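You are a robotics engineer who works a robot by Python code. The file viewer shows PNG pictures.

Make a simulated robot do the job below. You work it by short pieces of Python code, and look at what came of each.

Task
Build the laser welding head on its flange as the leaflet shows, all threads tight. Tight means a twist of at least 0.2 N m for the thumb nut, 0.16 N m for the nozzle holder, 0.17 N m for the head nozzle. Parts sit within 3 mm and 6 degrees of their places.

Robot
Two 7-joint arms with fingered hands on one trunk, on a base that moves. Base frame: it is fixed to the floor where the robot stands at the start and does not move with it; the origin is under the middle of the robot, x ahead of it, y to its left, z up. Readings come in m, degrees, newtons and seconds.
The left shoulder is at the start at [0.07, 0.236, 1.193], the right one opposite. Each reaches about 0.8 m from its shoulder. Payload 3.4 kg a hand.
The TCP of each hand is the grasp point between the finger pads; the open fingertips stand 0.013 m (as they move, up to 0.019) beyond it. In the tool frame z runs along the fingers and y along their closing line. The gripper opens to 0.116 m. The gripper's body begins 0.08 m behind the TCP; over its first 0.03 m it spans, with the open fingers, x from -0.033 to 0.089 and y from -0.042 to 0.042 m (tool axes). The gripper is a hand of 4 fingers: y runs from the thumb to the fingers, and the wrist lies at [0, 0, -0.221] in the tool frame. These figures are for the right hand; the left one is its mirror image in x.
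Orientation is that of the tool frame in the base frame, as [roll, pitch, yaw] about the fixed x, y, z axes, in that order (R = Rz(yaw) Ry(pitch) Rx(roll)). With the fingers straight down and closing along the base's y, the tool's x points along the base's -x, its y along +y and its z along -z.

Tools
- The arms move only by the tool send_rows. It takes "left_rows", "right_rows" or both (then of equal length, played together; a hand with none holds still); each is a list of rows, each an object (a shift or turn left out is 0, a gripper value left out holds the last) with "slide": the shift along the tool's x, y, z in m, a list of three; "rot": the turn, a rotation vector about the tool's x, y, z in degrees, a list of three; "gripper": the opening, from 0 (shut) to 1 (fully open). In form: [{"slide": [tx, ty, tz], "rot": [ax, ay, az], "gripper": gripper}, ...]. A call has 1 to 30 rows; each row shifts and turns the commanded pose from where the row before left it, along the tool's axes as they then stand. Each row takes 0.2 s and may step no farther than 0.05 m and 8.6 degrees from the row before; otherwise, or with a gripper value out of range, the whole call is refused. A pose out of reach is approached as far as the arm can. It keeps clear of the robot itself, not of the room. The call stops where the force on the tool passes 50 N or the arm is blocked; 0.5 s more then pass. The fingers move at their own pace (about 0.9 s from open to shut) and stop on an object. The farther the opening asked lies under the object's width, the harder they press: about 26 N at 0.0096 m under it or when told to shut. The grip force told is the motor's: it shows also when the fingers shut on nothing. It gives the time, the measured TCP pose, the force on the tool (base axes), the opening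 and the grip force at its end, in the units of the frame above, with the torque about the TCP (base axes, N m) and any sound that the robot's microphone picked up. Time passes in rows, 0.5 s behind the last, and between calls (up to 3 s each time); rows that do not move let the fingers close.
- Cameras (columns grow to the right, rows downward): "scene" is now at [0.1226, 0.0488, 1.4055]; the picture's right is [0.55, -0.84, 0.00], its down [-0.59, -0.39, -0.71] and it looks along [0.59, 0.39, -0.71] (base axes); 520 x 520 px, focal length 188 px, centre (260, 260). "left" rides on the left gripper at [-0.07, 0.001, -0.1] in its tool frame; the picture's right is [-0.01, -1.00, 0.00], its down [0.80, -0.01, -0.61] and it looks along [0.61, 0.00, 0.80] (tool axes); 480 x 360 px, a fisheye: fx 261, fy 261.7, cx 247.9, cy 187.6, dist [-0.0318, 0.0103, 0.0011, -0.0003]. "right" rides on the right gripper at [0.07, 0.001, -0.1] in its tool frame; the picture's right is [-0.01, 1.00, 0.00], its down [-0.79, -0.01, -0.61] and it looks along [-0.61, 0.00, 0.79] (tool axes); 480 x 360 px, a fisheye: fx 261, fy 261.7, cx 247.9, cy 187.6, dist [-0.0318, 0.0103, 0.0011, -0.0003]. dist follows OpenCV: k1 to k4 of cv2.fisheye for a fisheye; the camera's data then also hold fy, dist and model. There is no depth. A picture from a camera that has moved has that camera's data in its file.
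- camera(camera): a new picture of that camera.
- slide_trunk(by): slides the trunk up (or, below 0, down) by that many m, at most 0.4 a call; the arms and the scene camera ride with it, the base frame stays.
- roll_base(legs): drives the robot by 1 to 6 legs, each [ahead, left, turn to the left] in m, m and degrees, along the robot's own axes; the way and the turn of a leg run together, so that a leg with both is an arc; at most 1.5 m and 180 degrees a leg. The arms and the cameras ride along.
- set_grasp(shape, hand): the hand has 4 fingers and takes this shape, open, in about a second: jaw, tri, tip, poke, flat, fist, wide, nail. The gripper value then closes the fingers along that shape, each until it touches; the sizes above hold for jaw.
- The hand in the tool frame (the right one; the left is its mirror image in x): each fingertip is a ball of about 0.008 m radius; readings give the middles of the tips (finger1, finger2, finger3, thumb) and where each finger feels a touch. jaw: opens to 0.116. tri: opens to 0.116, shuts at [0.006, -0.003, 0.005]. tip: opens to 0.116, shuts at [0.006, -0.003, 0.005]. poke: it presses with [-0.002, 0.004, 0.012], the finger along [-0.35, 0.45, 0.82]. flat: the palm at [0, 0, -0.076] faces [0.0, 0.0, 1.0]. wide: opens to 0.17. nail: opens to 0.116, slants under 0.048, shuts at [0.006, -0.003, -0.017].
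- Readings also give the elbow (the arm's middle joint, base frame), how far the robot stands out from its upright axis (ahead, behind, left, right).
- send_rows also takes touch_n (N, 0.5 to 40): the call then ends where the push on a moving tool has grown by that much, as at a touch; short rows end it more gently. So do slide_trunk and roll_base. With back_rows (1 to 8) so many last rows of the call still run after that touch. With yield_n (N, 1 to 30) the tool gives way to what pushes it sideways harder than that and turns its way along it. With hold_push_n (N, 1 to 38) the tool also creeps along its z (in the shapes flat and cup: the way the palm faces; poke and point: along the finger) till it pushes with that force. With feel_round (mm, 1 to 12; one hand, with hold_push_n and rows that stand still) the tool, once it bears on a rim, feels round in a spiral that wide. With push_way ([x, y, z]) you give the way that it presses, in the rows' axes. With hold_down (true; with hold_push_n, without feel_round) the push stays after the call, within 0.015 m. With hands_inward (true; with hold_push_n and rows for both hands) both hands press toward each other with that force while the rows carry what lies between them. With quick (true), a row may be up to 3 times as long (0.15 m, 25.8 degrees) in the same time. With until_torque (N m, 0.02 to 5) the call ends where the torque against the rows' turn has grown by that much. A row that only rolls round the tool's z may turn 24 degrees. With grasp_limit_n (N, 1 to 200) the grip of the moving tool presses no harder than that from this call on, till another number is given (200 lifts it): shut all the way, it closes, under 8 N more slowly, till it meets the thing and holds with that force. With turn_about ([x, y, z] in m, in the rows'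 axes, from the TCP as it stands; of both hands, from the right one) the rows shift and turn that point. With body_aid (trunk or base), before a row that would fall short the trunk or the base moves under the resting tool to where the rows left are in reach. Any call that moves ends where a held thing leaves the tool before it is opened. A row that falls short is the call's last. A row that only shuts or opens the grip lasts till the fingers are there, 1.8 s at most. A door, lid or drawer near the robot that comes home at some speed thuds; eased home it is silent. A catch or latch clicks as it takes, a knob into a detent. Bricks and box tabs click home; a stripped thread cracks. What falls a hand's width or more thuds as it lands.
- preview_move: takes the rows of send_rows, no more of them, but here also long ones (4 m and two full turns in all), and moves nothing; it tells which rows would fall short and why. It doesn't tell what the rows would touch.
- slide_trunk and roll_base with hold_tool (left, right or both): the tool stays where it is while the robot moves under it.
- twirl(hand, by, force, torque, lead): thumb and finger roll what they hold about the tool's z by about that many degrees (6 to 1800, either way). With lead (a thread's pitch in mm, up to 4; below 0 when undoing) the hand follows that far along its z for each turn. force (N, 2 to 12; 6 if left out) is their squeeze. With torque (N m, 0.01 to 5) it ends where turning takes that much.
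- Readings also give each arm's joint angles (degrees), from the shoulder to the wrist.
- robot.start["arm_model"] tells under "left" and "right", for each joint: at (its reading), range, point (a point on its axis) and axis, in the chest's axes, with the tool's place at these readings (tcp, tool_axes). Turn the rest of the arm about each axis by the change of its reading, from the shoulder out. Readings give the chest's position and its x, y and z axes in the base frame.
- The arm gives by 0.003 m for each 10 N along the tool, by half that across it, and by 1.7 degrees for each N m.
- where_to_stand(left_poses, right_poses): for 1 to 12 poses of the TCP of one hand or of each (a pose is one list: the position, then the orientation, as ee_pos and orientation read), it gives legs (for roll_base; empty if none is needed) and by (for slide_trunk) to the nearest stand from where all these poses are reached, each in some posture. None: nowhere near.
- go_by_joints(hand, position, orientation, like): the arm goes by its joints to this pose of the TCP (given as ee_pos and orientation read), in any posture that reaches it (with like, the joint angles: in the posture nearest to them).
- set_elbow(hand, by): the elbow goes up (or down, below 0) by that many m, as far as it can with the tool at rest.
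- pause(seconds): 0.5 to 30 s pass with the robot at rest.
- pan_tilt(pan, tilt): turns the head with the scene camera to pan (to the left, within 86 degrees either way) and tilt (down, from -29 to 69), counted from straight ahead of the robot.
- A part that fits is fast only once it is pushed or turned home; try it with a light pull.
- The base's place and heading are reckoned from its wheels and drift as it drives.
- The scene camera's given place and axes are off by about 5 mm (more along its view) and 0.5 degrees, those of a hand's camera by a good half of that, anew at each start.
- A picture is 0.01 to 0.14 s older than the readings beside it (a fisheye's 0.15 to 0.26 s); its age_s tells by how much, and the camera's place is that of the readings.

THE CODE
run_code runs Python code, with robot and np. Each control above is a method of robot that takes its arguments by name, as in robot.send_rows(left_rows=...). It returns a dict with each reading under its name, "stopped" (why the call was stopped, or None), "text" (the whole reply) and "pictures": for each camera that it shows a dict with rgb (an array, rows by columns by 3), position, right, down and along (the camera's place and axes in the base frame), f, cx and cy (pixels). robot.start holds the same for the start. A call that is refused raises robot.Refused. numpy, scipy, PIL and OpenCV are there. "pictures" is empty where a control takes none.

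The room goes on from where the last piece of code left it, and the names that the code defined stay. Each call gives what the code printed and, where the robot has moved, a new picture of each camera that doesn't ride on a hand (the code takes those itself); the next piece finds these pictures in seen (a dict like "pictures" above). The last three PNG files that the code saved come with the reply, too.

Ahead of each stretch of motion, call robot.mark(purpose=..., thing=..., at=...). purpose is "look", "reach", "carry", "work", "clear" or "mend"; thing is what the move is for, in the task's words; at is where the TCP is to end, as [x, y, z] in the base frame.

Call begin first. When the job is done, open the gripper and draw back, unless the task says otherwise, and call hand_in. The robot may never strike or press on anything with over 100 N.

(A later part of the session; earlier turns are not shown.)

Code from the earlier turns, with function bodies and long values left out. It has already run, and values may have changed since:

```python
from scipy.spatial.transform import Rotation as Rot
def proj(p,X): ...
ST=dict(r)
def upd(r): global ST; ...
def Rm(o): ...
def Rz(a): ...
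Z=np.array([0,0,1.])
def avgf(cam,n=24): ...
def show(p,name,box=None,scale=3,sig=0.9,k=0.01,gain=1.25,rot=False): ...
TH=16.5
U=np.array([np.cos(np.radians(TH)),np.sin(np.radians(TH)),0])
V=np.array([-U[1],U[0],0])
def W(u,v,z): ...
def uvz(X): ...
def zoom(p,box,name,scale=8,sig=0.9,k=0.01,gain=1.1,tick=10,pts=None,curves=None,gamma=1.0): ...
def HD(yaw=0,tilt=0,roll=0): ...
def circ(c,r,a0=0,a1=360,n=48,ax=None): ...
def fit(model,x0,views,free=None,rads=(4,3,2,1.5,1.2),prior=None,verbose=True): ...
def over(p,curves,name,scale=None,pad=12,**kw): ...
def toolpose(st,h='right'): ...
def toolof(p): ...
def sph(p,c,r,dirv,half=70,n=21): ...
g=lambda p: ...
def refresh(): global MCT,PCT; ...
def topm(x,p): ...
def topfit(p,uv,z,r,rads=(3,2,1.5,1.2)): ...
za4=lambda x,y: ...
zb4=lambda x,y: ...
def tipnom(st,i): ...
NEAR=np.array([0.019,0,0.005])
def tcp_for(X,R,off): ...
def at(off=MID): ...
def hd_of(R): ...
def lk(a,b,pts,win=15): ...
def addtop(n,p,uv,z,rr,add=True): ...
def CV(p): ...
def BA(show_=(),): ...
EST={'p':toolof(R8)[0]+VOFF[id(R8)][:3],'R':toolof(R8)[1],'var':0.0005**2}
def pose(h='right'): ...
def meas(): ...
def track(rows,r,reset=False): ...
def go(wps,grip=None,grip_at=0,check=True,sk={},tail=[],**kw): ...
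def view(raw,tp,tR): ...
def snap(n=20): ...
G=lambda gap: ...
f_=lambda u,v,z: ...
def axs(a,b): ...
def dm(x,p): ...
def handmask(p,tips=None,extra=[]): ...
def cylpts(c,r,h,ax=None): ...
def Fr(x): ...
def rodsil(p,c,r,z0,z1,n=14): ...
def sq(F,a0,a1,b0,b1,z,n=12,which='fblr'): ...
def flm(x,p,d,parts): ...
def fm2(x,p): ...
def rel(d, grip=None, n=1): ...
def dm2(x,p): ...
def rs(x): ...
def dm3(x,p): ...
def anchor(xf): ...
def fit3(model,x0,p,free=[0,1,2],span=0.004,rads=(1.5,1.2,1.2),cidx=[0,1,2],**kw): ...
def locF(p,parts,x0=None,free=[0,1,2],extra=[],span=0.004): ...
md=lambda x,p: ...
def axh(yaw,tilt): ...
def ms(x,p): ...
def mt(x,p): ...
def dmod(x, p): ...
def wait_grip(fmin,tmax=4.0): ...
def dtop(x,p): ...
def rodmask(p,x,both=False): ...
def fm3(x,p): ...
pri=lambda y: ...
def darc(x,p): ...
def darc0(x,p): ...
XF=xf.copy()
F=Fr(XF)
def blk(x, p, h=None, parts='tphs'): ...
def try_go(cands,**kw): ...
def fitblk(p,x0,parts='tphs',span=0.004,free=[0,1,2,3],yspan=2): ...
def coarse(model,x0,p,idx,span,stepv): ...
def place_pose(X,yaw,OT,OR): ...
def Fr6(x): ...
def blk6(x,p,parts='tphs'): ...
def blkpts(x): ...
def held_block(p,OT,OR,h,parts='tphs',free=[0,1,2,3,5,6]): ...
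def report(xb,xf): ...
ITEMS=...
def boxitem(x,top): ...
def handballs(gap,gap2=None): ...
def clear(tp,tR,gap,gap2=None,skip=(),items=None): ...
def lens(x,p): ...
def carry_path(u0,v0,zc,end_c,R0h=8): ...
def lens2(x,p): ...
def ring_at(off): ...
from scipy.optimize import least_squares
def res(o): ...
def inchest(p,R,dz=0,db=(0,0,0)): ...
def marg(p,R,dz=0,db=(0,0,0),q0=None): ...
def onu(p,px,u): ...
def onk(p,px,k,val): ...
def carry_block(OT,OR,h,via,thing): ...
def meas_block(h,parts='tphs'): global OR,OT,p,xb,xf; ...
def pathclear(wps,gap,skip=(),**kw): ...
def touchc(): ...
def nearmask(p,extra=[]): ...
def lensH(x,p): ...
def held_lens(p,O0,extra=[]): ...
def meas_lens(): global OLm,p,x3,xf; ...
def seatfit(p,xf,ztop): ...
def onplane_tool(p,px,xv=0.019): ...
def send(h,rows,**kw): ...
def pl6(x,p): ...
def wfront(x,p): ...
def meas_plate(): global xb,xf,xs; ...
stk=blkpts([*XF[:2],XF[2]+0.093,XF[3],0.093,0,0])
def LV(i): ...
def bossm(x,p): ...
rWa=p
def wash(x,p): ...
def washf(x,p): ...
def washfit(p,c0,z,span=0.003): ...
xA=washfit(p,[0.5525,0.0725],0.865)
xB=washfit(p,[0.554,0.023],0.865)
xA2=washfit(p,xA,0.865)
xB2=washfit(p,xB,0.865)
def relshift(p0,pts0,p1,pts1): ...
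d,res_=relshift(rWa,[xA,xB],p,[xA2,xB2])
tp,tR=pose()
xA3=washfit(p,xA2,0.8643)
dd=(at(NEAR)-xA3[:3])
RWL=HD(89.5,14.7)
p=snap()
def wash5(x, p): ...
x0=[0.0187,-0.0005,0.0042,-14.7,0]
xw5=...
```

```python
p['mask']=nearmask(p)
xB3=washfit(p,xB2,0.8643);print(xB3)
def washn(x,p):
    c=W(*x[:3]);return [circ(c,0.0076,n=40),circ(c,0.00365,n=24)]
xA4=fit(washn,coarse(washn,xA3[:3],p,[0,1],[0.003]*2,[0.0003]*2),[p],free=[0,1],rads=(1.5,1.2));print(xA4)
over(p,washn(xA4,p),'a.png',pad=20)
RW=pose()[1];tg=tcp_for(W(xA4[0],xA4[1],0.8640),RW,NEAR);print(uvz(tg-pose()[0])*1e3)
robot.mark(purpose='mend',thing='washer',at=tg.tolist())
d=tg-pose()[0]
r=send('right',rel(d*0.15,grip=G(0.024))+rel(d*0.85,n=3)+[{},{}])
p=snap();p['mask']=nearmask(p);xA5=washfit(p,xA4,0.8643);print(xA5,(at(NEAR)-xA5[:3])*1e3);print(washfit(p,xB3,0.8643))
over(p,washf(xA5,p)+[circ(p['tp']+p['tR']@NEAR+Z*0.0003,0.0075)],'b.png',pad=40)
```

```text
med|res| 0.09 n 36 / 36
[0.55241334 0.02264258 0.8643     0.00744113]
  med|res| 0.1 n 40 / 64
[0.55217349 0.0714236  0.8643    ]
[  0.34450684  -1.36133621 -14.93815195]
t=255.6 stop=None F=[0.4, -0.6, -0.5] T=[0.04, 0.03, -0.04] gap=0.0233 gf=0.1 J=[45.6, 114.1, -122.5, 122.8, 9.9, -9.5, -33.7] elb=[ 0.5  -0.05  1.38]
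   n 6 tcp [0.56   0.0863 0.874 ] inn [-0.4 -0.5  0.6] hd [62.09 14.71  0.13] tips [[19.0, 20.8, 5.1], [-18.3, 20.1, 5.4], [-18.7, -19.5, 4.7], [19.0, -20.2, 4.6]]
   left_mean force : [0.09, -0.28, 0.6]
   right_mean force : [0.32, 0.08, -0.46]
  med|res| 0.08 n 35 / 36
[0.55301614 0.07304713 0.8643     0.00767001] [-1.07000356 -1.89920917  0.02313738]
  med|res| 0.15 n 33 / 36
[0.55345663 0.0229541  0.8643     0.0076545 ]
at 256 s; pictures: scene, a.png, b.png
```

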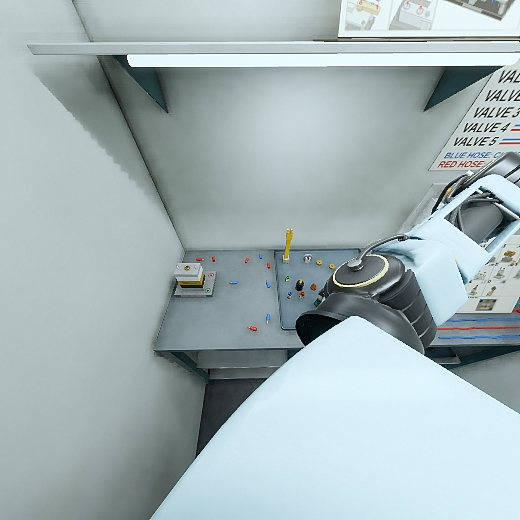

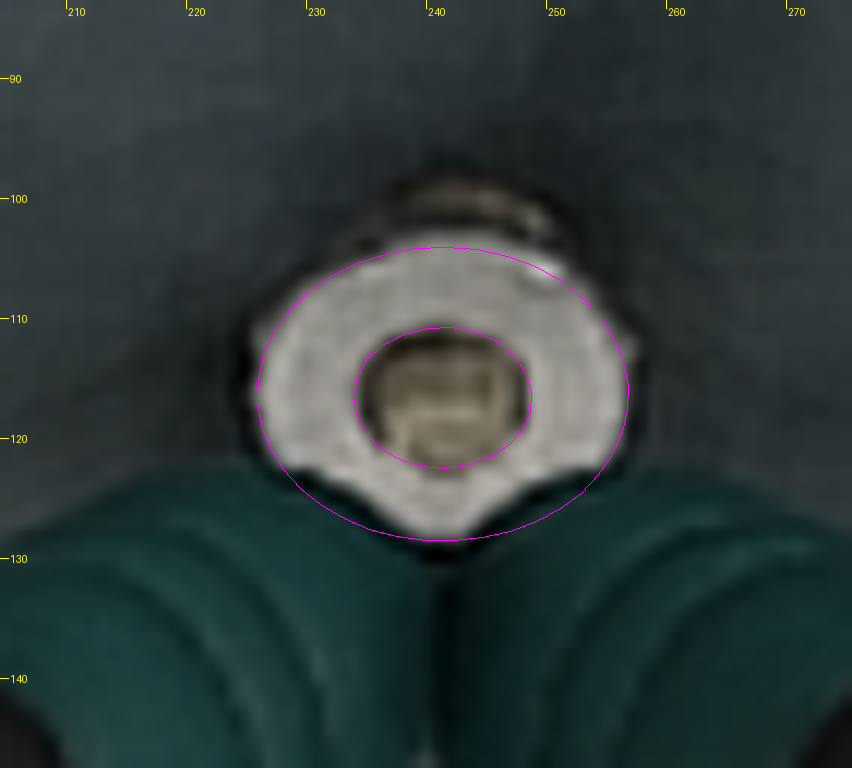

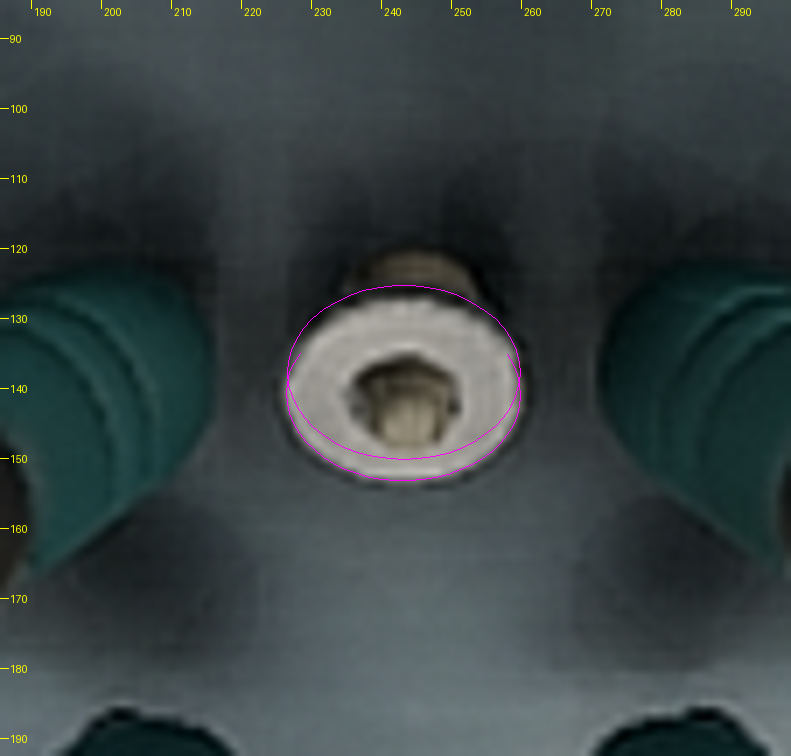

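```python
r=send('right',rel(W(0.0006,0.0011,-0.0002))+[{'gripper':0.0},{},{}],grasp_limit_n=16)
wait_grip(14,2.5)
p=snap();zoom(p,(195,95,295,185),'b.png',scale=9)
```

```text
t=257.1 stop=None F=[-0.1, 0.5, 2.3] T=[-0.04, 0.05, -0.01] gap=0.0054 gf=15.6 J=[45.0, 113.7, -121.8, 122.8, 10.3, -9.7, -33.8] elb=[ 0.51 -0.05  1.38]
   n 4 tcp [0.5605 0.0872 0.8737] inn [-0.2 -0.6 -0.3] hd [62.06 14.65  0.15] tips [[19.4, 14.5, 4.6], [-19.1, 6.2, 4.5], [-18.8, -6.6, 4.4], [18.7, -12.5, 5.1]]
   left_mean force : [0.15, 0.21, -0.13]
   right_mean force : [0.31, -0.31, 2.54]
   right_touch : [[0.0192, 0.0091, 0.0071], None, None, [0.0187, -0.0072, 0.0055]]
  grip 15.6 gap 0.0054 t 0.0 tips [[19.4, 14.5, 4.6], [-19.1, 6.2, 4.5], [-18.8, -6.6, 4.4], [18.7, -12.5, 5.1]] touch [[0.0192, 0.0091, 0.0071], None, None, [0.0187, -0.0072, 0.0055]] F [-0.1, 0.5, 2.3]
at 257 s; pictures: scene, b.png
```

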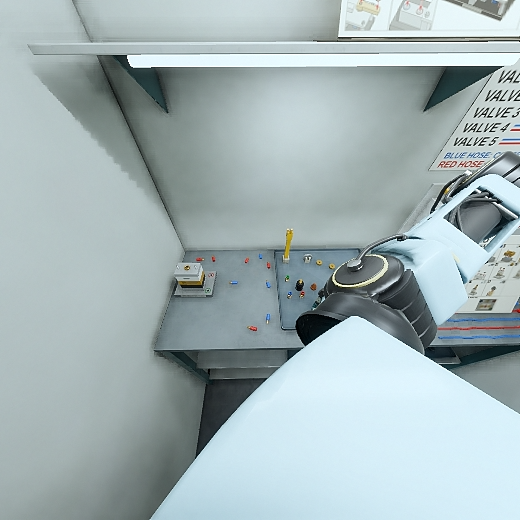

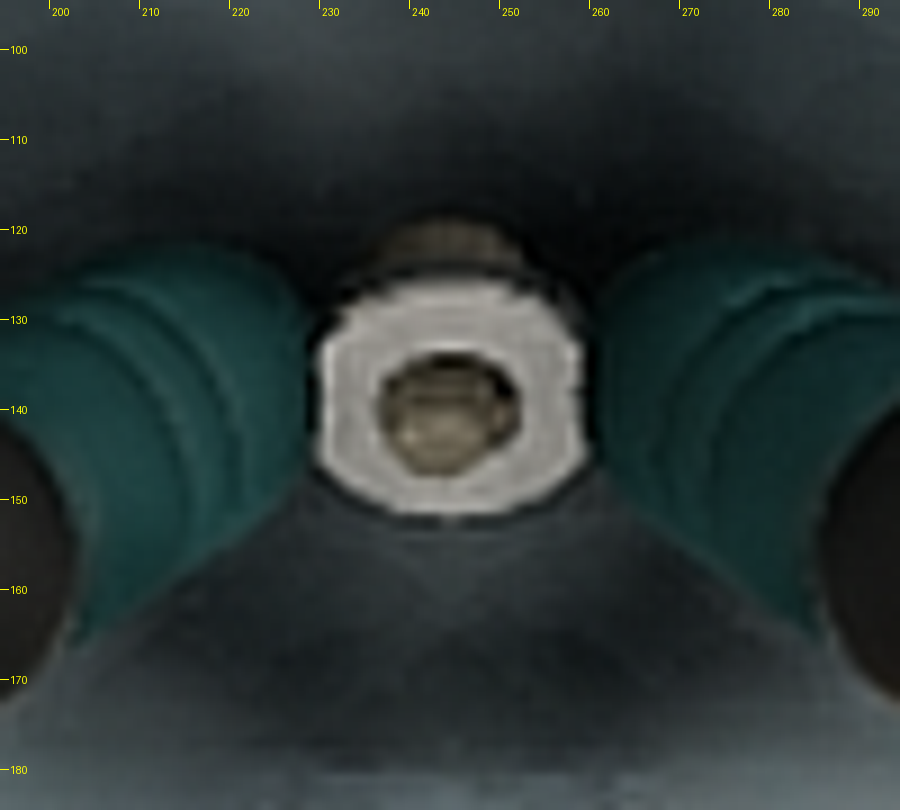

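```python
robot.mark(purpose='carry',thing='washer',at=tcp_for(F(0,0.033,0.103),RWL,NEAR).tolist())
r=send('right',rel(Z*0.007,n=4)+rel(Z*0.012,n=2)+[{}])
p=snap();zoom(p,(195,95,295,185),'b.png',scale=9)
```

```text
t=258.8 stop=None F=[-0.4, 0.1, 0.1] T=[0.03, -0.03, -0.02] gap=0.0046 gf=16.5 J=[39.2, 116.7, -115.9, 125.8, 12.4, -9.0, -34.9] elb=[ 0.5  -0.05  1.4 ]
   n 7 tcp [0.5605 0.0871 0.8925] inn [-0.2 -0.1 -0.9] hd [62.08 14.66  0.12] tips [[19.0, 5.0, 2.0], [-19.1, 3.6, 2.5], [-18.6, -3.6, 2.5], [19.2, -5.6, 0.6]]
   right_touch : [[0.0189, 0.0051, 0.0089], None, None, [0.0186, -0.0064, 0.0085]]
at 259 s; pictures: scene, b.png
```

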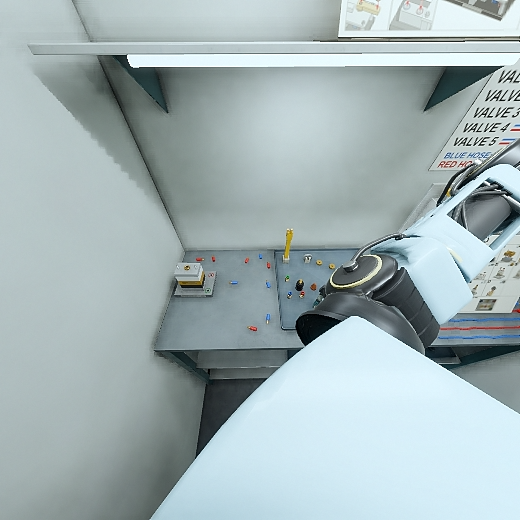

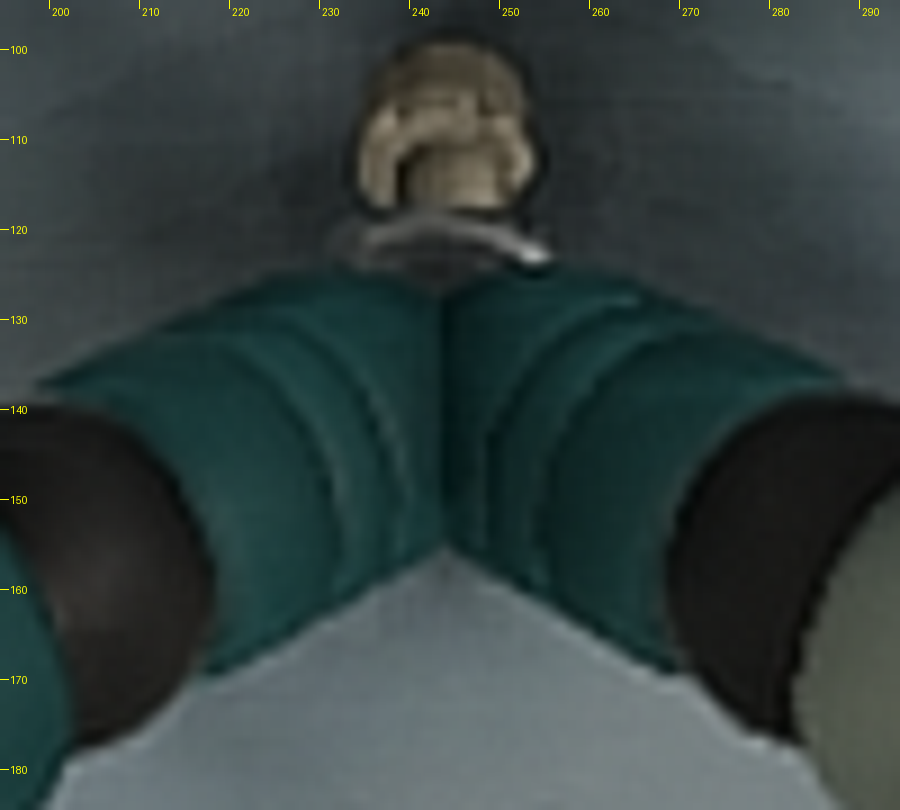

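```python
p2=snap(6);zoom(p2,(205,85,285,165),'b.png',scale=11,gamma=0.7)
print(p2['raw'].get('age_s'))
tp,tR=pose()
for zz in (0.006,0.008,0.010):
    c=tp+tR@np.array([0.019,0,zz]);print(zz,proj(p2,c-0.0076*(Rz(TH+62)[:,0])),proj(p2,c))
```

```text
0.169
0.006 [242.97090385 123.77877858] [243.21740582 136.80889896]
0.008 [243.02727372 121.99763573] [243.2666031  134.89991513]
0.01 [243.08209977 120.27237852] [243.31457363 133.04719145]
at 259 s; pictures: b.png
```

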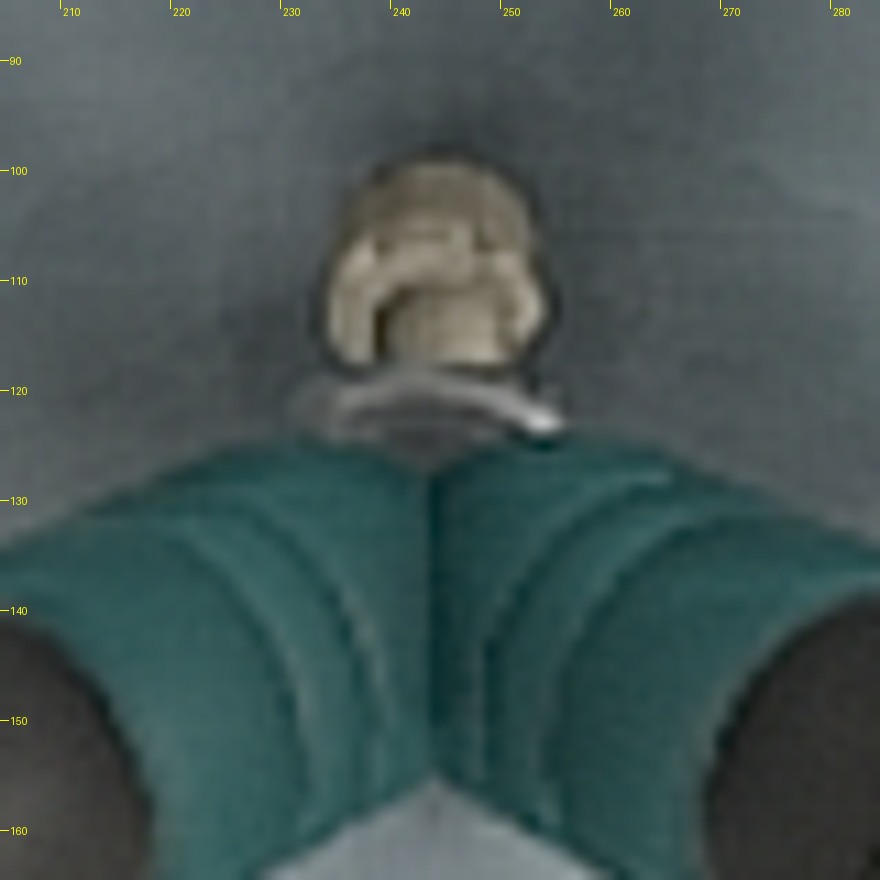

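```python
r=upd(robot.pause(seconds=2));print(r['stopped'],r['right_gripper_force'],(np.array(r['right_fingertips'])*1e3).round(1).tolist(),r.get('right_touch'))
p3=snap(12);zoom(p3,(205,85,285,165),'b.png',scale=11,gamma=0.7)
print(np.abs(p3['f32'][112:130,225:262]-p['f32'][112:130,225:262]).mean())
try:
    pl=avgf('left',6);show(pl,'a.png')
except Exception as e: print(e)
```

```text
None 16.0 [[19.0, 5.0, 2.0], [-19.1, 3.6, 2.5], [-18.6, -3.6, 2.5], [19.2, -5.6, 0.6]] [[0.019, 0.0054, 0.0089], None, None, [0.02, -0.0055, 0.0074]]
2.2971888
at 261 s; pictures: scene, b.png, a.png
```

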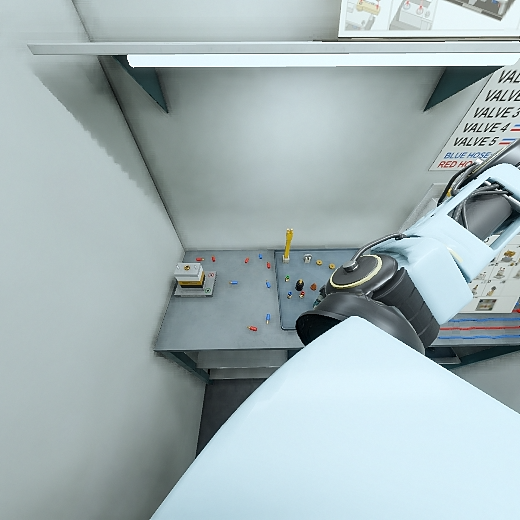

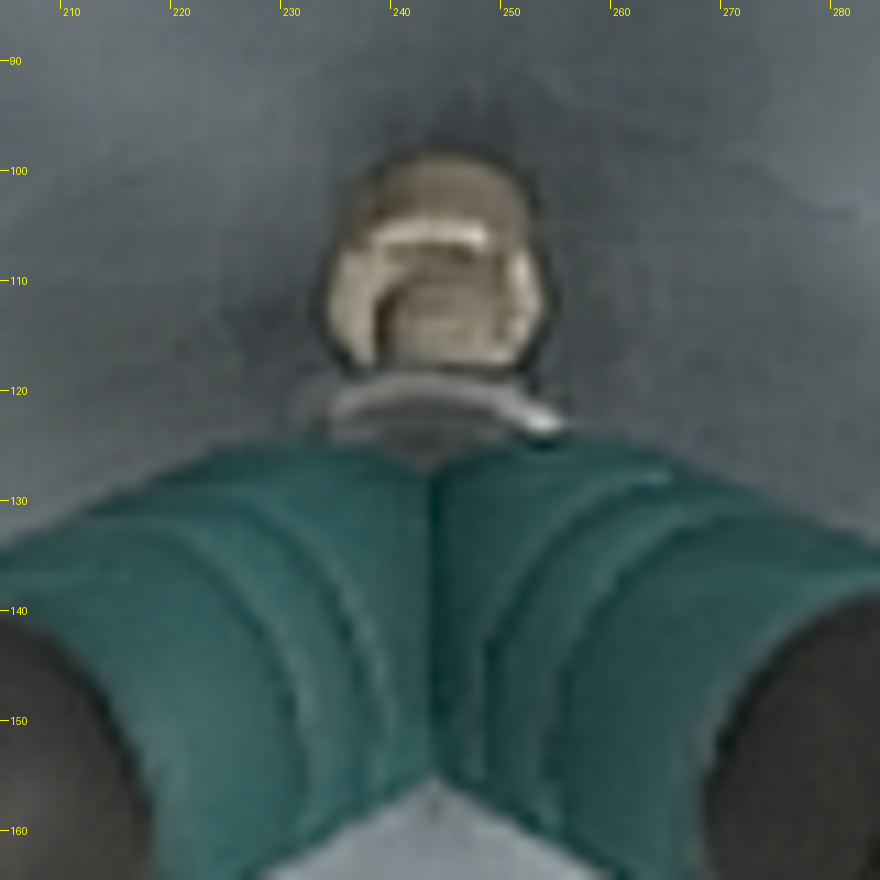

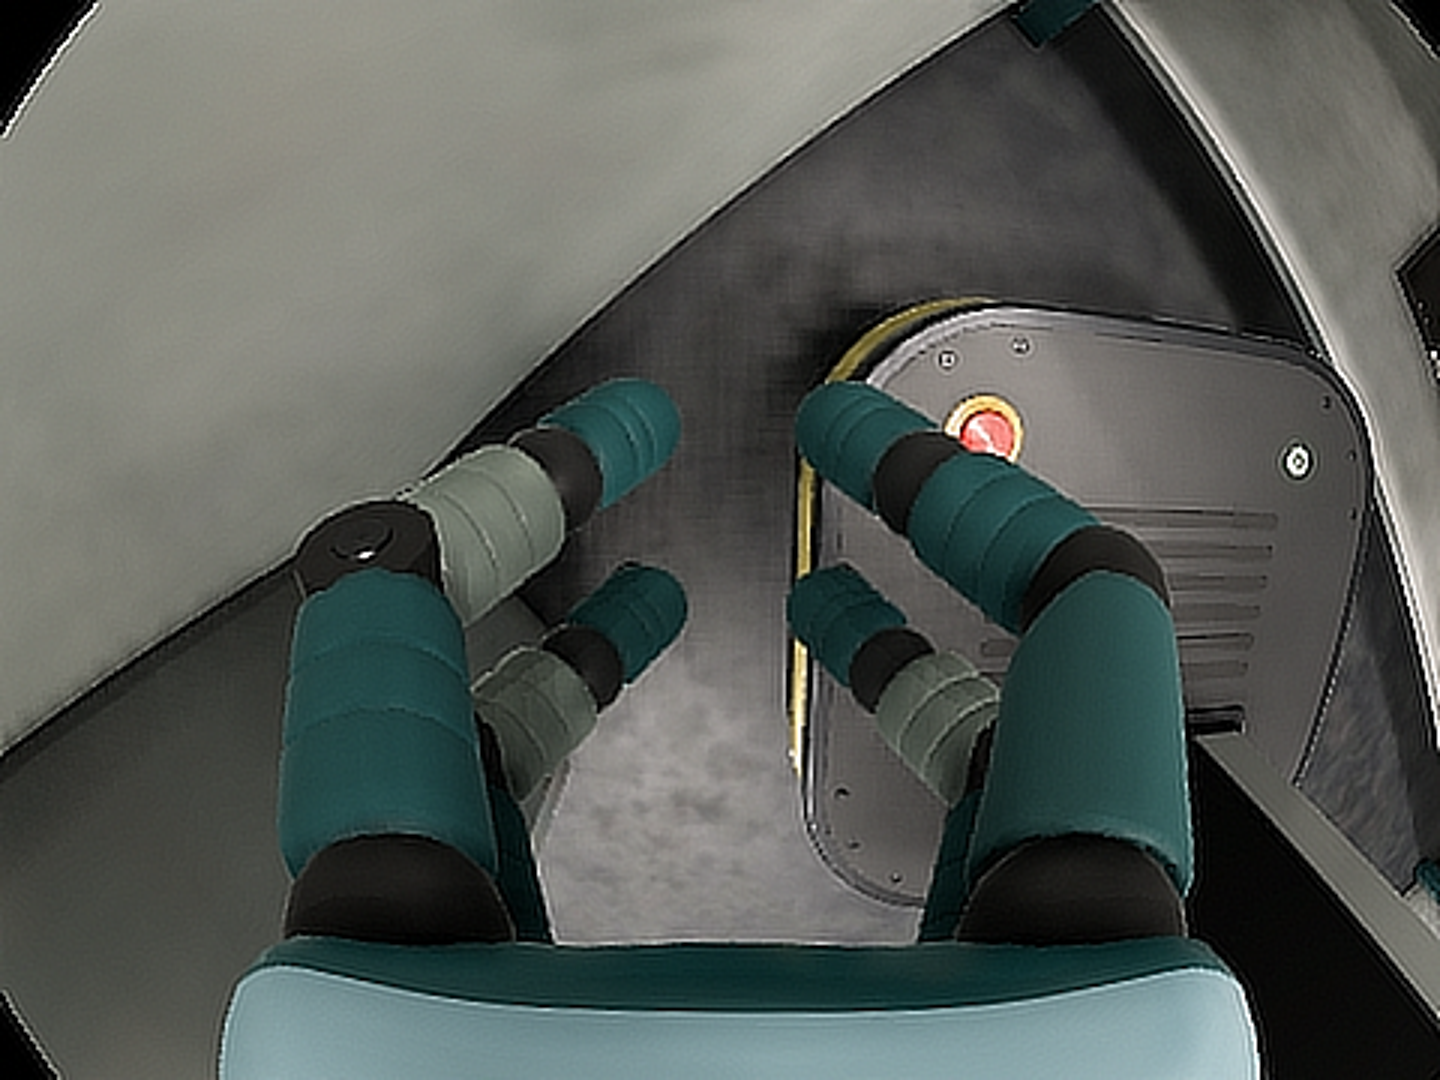

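```python
OW=np.array([0.019,-0.0002,0.0086]);ITEMS['washA']=[(0.552,0.0715,0.005,0.868)]
tp,tR=pose();t_=tcp_for(F(0,-0.033,0.119),RWL,OW)
wps=[(tp+Z*0.055+V*0.01,HD(66,14.7)),(W(0.60,0.25,1.0),HD(78,14.7)),(t_-V*0.06-U*0.012+Z*0.015,RWL),(t_,RWL)]
print(pathclear(wps,0.0,step=0.035,blend=0.025),clear(t_,RWL,0.02))
robot.mark(purpose='carry',thing='washer',at=(t_-Z*0.011).tolist())
r=try_go([wps],step=0.035,blend=0.025)
p=snap();show(p,'a.png')
```

```text
('washA', np.float64(23.1)) [('wallL', np.float64(80.7)), ('wallB', np.float64(155.3))]
path 0 18
t=266.1 stop=None F=[0.0, 0.6, 0.3] T=[-0.01, -0.03, 0.0] gap=0.0047 gf=16.0 J=[48.4, 38.3, -43.1, 83.2, 58.7, -87.2, -101.0] elb=[0.59 0.21 1.19]
   n 20 tcp [0.6738 0.5588 1.0228] inn [ 1.  -1.2 -0.6] hd [8.947e+01 1.467e+01 3.000e-02] tips [[19.0, 5.0, 2.0], [-19.1, 3.6, 2.5], [-18.6, -3.6, 2.5], [17.5, -5.0, 1.2]]
   left_mean force : [0.11, 0.05, 0.07]
   right_mean force : [0.24, 0.54, -0.29]
   right_touch : [[0.0184, 0.004, 0.0085], None, None, [0.0186, -0.0057, 0.0074]]
at 266 s; pictures: scene, a.png
```

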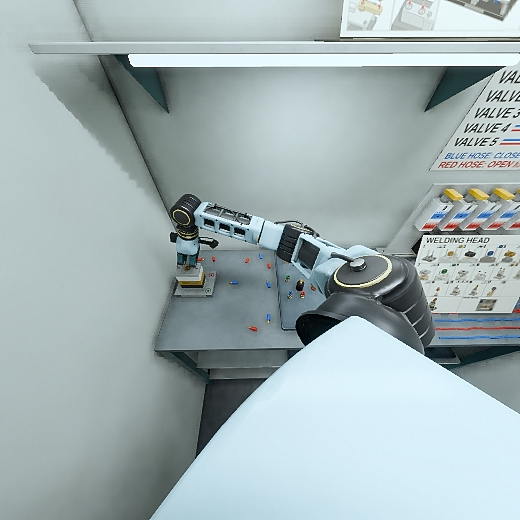

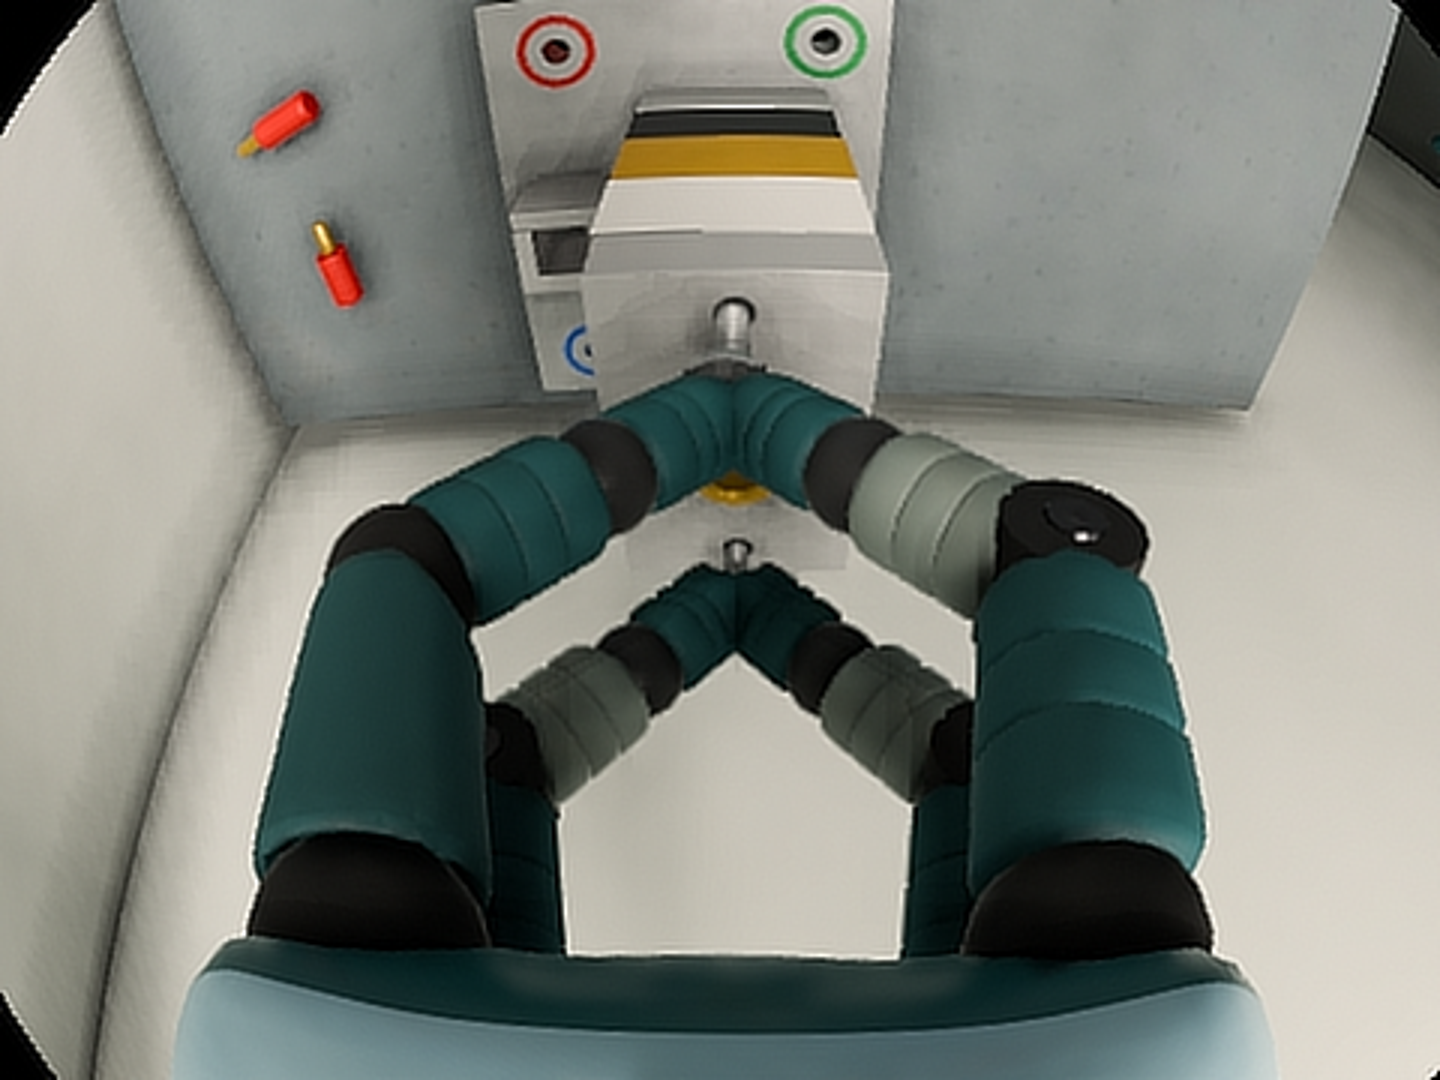

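```python
PT=0.0932
def stackm(x,p,rods=True,holes=True):
    F_=Fr(x);d=Rz(TH+x[3]).T@(p['position']-F_(0,0,0));o=sq(F_,-0.027,0.027,-0.042,0.042,PT,18)
    if holes:o+=[circ(F_(0,s*0.033,PT),0.0035,n=14) for s in (-1,1)]
    if rods:
        for s in (-1,1):o+=rodsil(p,F_(0,s*0.033,0),0.0029,PT+0.003,0.108)
    if d[1]<-0.055:o+=[np.array([F_(a,-0.042,c) for a in np.linspace(-0.024,0.024,14)]) for c in (0.052,0.026)]+[np.array([F_(s*0.027,-0.042,c) for c in np.linspace(0.03,0.088,14)]) for s in (-1,1)]
    if d[0]<-0.04:o+=[np.array([F_(-0.027,b,c) for b in np.linspace(-0.038,0.038,14)]) for c in (0.052,0.026)]+[np.array([F_(-0.027,s*0.042,c) for c in np.linspace(0.03,0.088,14)]) for s in (-1,1)]
    return o
def locS(p,extra=[],rods=True,holes=True,span=0.003,free=[0,1,2]):
    p['mask']=handmask(p,extra=extra);return fit3(lambda x,q:stackm(x,q,rods,holes),XF,p,free=free,span=span)
tp,tR=pose()
xf=locF(p,['plate','ports'],extra=[stk]);print('flange',(xf-XF)*1e3)
xs=locS(p,extra=[cylpts(tp+tR@OW,0.008,0.002)]);print('stack',(xs-XF)*1e3)
c=tp+tR@OW
over(p,stackm(xs,p)+[circ(c,0.0076),circ(c-Z*0.002,0.0076)],'a.png')
zoom(p,(220,92,270,135),'b.png',scale=16,gamma=0.7,curves=[proj(p,circ(c,0.0076,-150,-30,20))])
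print('washer-rod',(uvz(c-Fr(xs)(0,-0.033,0.110)))*1e3,(uvz(c-Fr(xf)(0,-0.033,0.110)))*1e3)
```

```text
med|res| 0.14 n 92 / 168
flange [ 0.51055686 -0.41587773  0.33445508  0.        ]
  med|res| 0.16 n 127 / 212
stack [ 0.16666881 -1.67689571  1.0012781   0.        ]
washer-rod [0.45531971 0.9136592  7.62816407] [ 0.11143167 -0.34735878  8.29498709]
at 266 s; pictures: a.png, b.png
```

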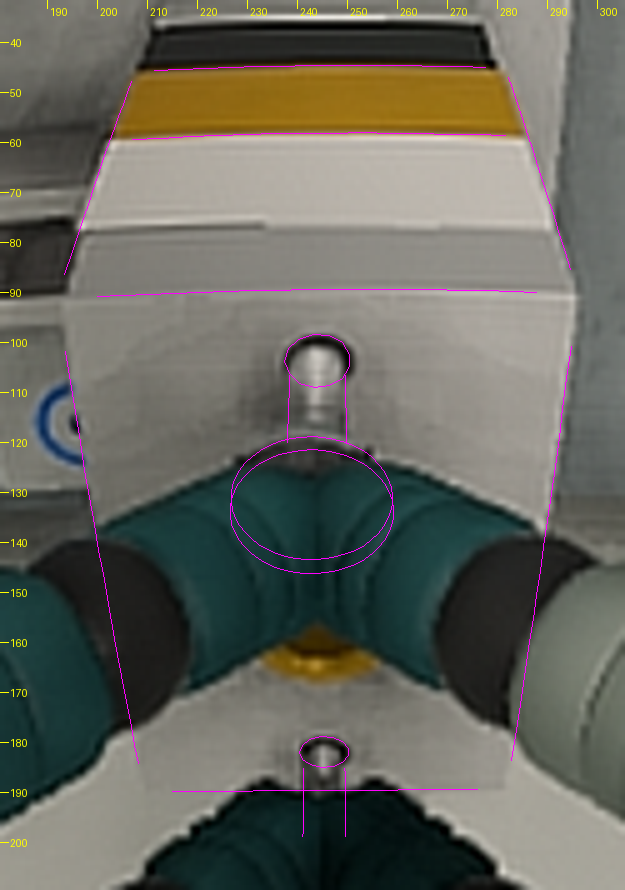

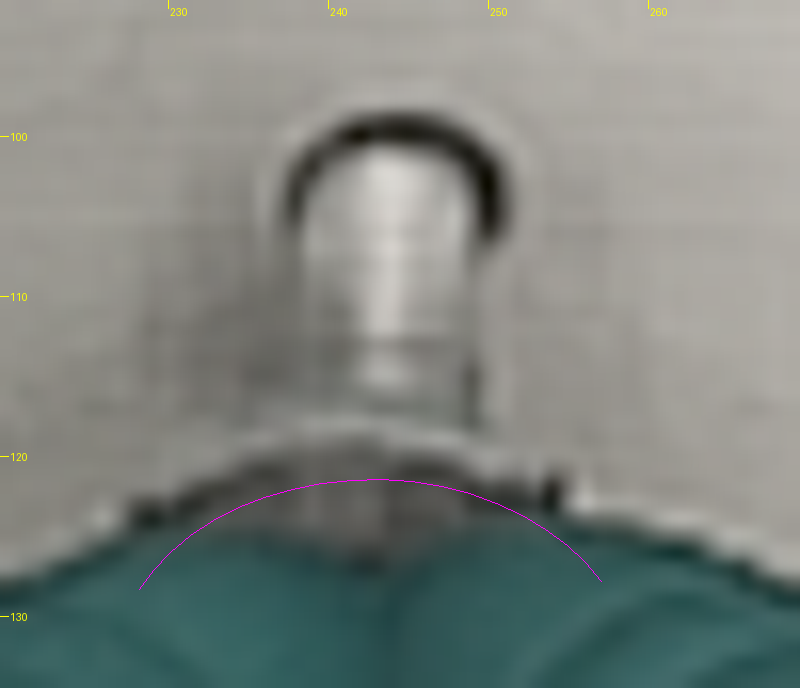

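```python
d=W(*XF[:3])-W(*xs[:3])-0.0004*V;EST['p']=EST['p']+d;EST['var']=0.0002**2
OW=np.array([0.019,-0.0006,0.0086])
print((at(OW)-uvz(F(0,-0.033,0.110)))*1e3)
r=send('right',rel(W(-0.0008,-0.0003,-0.003))+[{}]+rel(-Z*0.0062,n=4)+[{}],touch_n=2)
print((at(OW)-uvz(F(0,-0.033,0.110)))*1e3,uvz(np.array(r['right_force'])))
p=snap();tp,tR=pose();xs=locS(p,extra=[cylpts(tp+tR@OW,0.008,0.002)]);print('stack',(xs-XF)*1e3)
c=tp+tR@OW;print('washer-rod',(uvz(c-Fr(xs)(0,-0.0326,0.110)))*1e3)
zoom(p,(220,92,270,135),'b.png',scale=16,gamma=0.7,curves=[proj(p,circ(c-Z*0.002,0.0076,-150,-30,20))])
```

```text
[0.85530292 0.51000165 7.62793841]
t=268.0 stop=stopped in row 7 (right hand): the force on the tool changed by as much as was asked; the commanded pose now lies on the row's line, as far along as the tool got F=[-0.1, -0.7, 0.2] T=[-0.06, 0.0, 0.0] gap=0.0047 gf=16.1 J=[47.9, 38.2, -43.4, 83.0, 58.4, -86.5, -101.1] elb=[0.59 0.21 1.19]
   n 7 tcp [0.6735 0.5587 1.0156] inn [ 0.7 -1.   3. ] hd [89.43 14.59  0.12] tips [[19.0, 5.0, 2.0], [-19.1, 3.6, 2.5], [-18.6, -3.6, 2.5], [17.5, -5.0, 1.2]]
   right_touch : [[0.0191, 0.0043, 0.0086], None, None, [0.0194, -0.0057, 0.0077]]
   stopped in row 7 (right hand) : the force on the tool changed by as much as was asked; the commanded pose now lies on the row's line, as far along as the tool got
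[ 0.69988451 -0.80063705  1.45069839] [-0.29469271 -0.64277228  0.2       ]
  med|res| 0.16 n 90 / 212
stack [ 0.86187937 -0.24267595 -0.33045131  0.        ]
washer-rod [-0.16569491 -0.95794399  1.7811497 ]
at 268 s; pictures: scene, b.png
```

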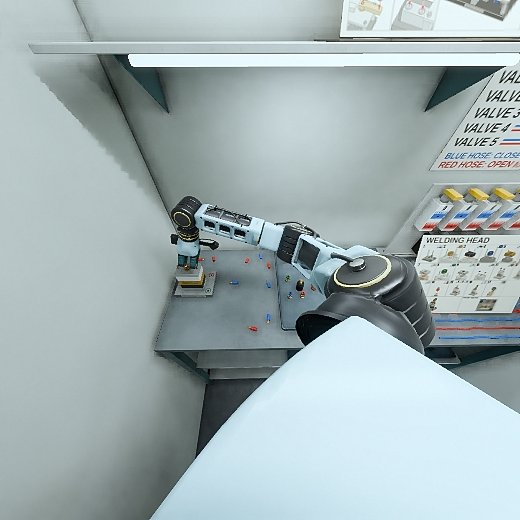

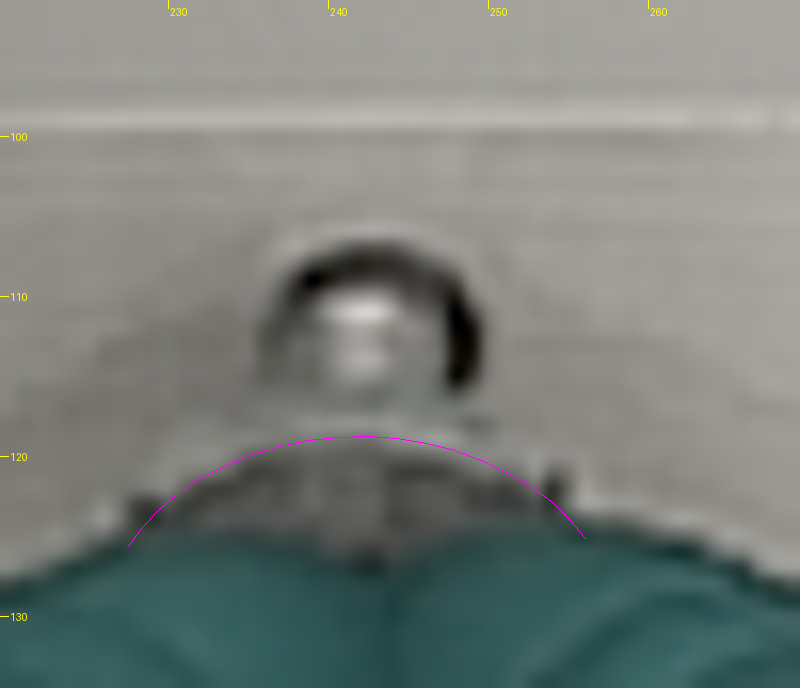

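```python
def anchS(xs):
    d=W(*XF[:3])-W(*xs[:3])-0.0004*V;EST['p']=EST['p']+d;EST['var']=0.0002**2
def wcheck(b,name='b.png'):
    global p,xs
    p=snap();tp,tR=pose();xs=locS(p,extra=[cylpts(tp+tR@OW,0.008,0.002)]);c=tp+tR@OW
    print('washer-rod',(uvz(c-Fr(xs)(0,b+0.0004,0.110)))*1e3,'meanF',uvz(np.array(ST.get('right_mean force',[0,0,0]))).round(2))
    zoom(p,(220,92,270,145),name,scale=16,gamma=0.7,curves=[proj(p,circ(c-Z*0.002,0.0076,-150,-30,20))]);anchS(xs)
anchS(xs)
r=send('right',rel(W(0.0001,0.0008,0))+rel(-Z*0.0016,n=2)+[{},{},{}],touch_n=6)
wcheck(-0.033)
```

```text
t=269.3 stop=None F=[0.3, -0.5, 3.1] T=[-0.02, -0.03, -0.02] gap=0.0048 gf=16.4 J=[47.9, 38.1, -43.4, 82.7, 58.3, -86.4, -101.2] elb=[0.59 0.21 1.19]
   n 6 tcp [0.6728 0.5593 1.0144] inn [ 0.6 -0.9  1.2] hd [89.43 14.59  0.1 ] tips [[19.0, 5.0, 2.0], [-19.1, 3.6, 2.5], [-18.6, -3.6, 2.5], [17.5, -5.0, 1.2]]
   left_mean force : [0.16, 0.36, -0.15]
   right_mean force : [0.17, -0.84, 3.33]
   right_touch : [[0.0191, 0.004, 0.0081], None, None, [0.0185, -0.0058, 0.0085]]
  med|res| 0.22 n 92 / 212
washer-rod [-0.28728353 -0.80171429  1.69486648] meanF [-0.08 -0.85  3.33]
at 269 s; pictures: scene, b.png
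```

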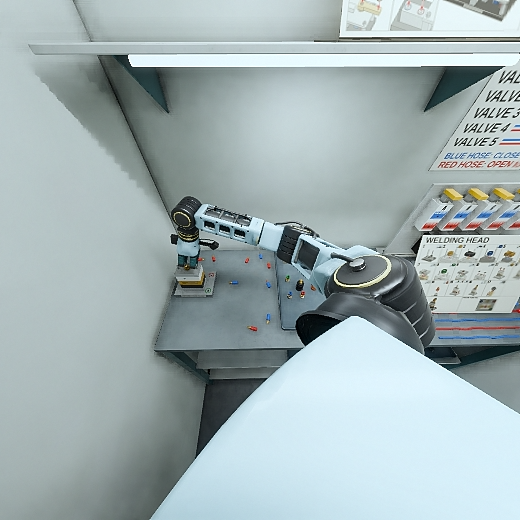

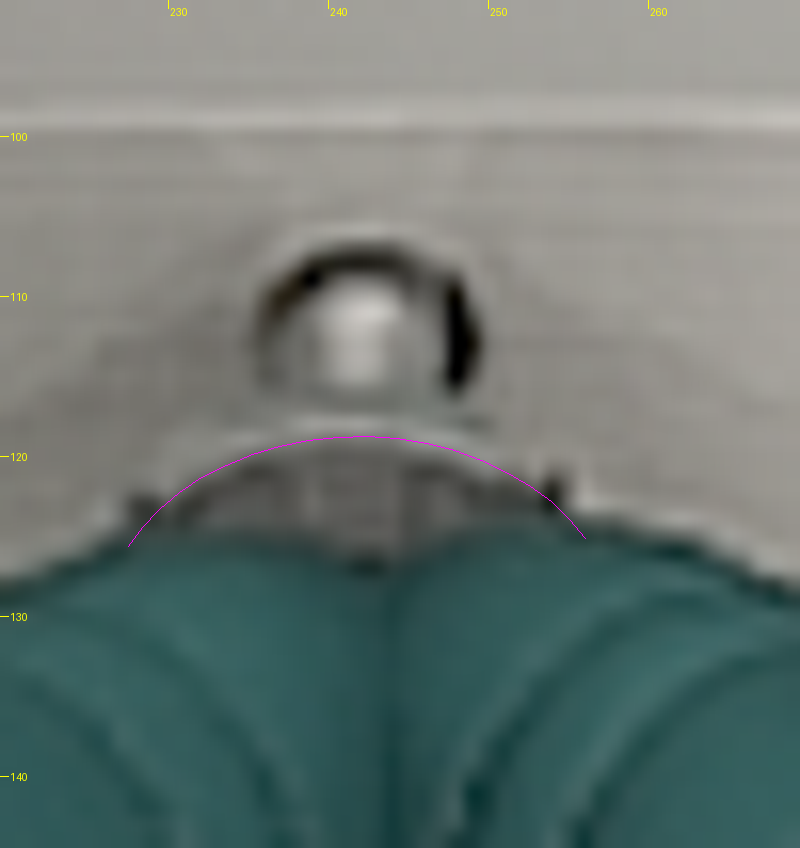

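```python
xf=locF(p,['plate','ports'],extra=[stk]);print('flange-based',(uvz(p['tp']+p['tR']@OW-Fr(xf)(0,-0.033,0.110)))*1e3)
r=send('right',rel(Z*0.002)+rel(W(0.0002,0.0012,0))+rel(-Z*0.002,n=2)+[{},{},{}])
wcheck(-0.033)
xf=locF(p,['plate','ports'],extra=[stk]);print('flange-based',(uvz(p['tp']+p['tR']@OW-Fr(xf)(0,-0.033,0.110)))*1e3)
```

```text
med|res| 0.16 n 92 / 168
flange-based [-0.25693494 -1.32478867  2.01980967]
t=270.8 stop=None F=[-0.6, 0.7, -0.3] T=[0.04, -0.03, 0.01] gap=0.0047 gf=16.6 J=[47.8, 37.9, -43.5, 82.6, 58.2, -86.2, -101.2] elb=[0.58 0.21 1.19]
   n 7 tcp [0.6728 0.56   1.0158] inn [ 0.7  0.9 -1.6] hd [8.945e+01 1.462e+01 7.000e-02] tips [[19.0, 5.0, 2.0], [-19.1, 3.6, 2.5], [-18.6, -3.6, 2.5], [17.5, -5.0, 1.2]]
   left_mean force : [0.04, -0.25, -0.13]
   right_mean force : [-0.26, 0.86, -0.16]
   right_touch : [[0.0189, 0.004, 0.0083], None, None, [0.019, -0.007, 0.0079]]
  med|res| 0.17 n 95 / 212
washer-rod [-0.19882474  1.19008329 -0.54651967] meanF [-0.01  0.9  -0.16]
  med|res| 0.15 n 91 / 168
flange-based [-0.30627443  0.39176584  0.27681719]
at 271 s; pictures: scene, b.png
```

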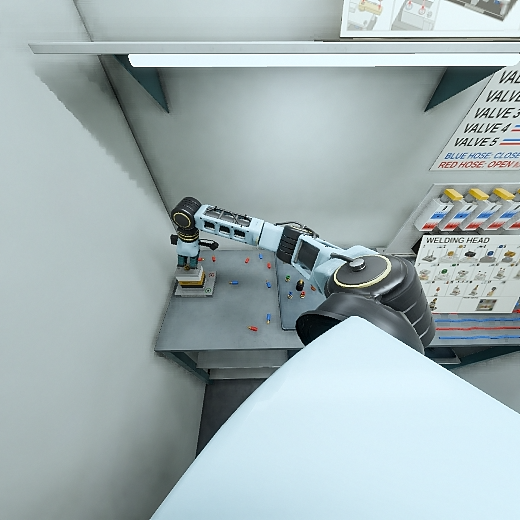

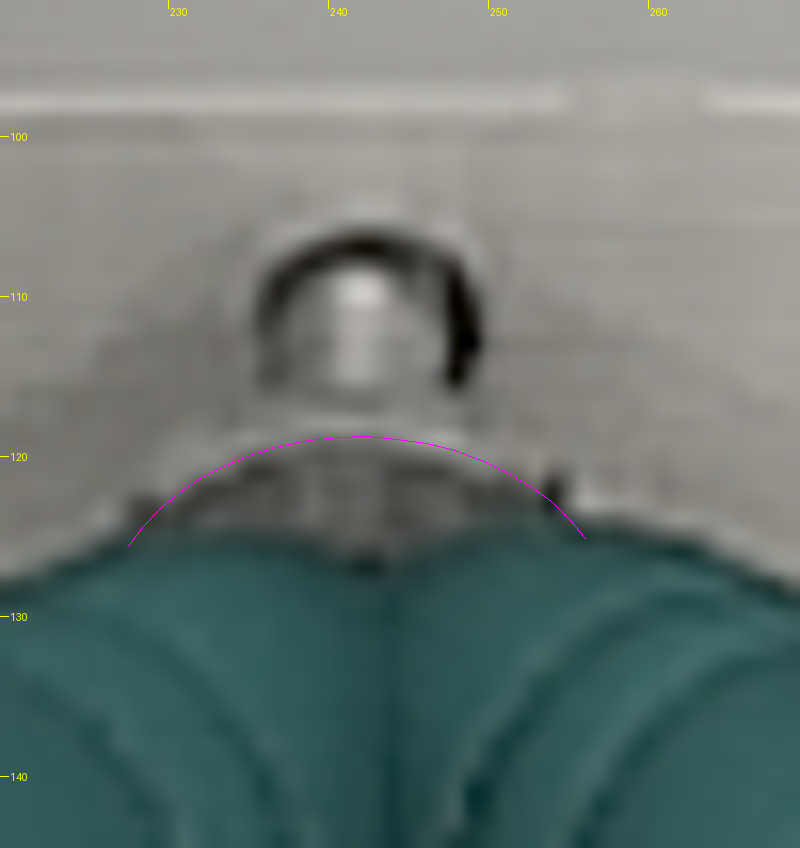

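```python
r=send('right',rel(-Z*0.0012)+[{},{}])
print(uvz(np.array(r['right_mean force'])))
r=send('right',[{'gripper':G(0.025)},{},{}])
p=snap();zoom(p,(205,85,285,165),'b.png',scale=11)
```

```text
t=271.5 stop=None F=[-0.2, 0.5, 0.5] T=[-0.01, -0.01, -0.03] gap=0.0047 gf=16.2 J=[47.8, 37.8, -43.5, 82.4, 58.2, -86.0, -101.3] elb=[0.58 0.21 1.19]
   n 3 tcp [0.6726 0.5608 1.0125] inn [0.6 0.4 0.7] hd [8.944e+01 1.463e+01 7.000e-02] tips [[19.0, 5.0, 2.0], [-19.1, 3.6, 2.5], [-18.6, -3.6, 2.5], [17.5, -5.0, 1.2]]
   left_mean force : [-0.17, 0.31, -0.34]
   right_mean force : [0.38, 0.04, 0.14]
   right_touch : [[0.0189, 0.0045, 0.0083], None, None, [0.0197, -0.0063, 0.0086]]
[ 0.37571211 -0.06957304  0.14      ]
t=272.9 stop=None F=[1.1, 1.0, 0.0] T=[-0.02, 0.0, 0.01] gap=0.0255 gf=0.0 J=[47.8, 37.8, -43.5, 82.3, 58.2, -86.0, -101.3] elb=[0.58 0.21 1.19]
   n 3 tcp [0.6726 0.5608 1.0125] inn [0.6 0.3 0.5] hd [8.944e+01 1.463e+01 7.000e-02] tips [[19.0, 21.6, 4.7], [-18.8, 20.2, 4.3], [-18.9, -20.2, 4.9], [18.2, -20.5, 5.1]]
   left_mean force : [-0.13, -0.34, 0.14]
   right_mean force : [-0.04, 0.37, 0.11]
at 273 s; pictures: scene, b.png
```

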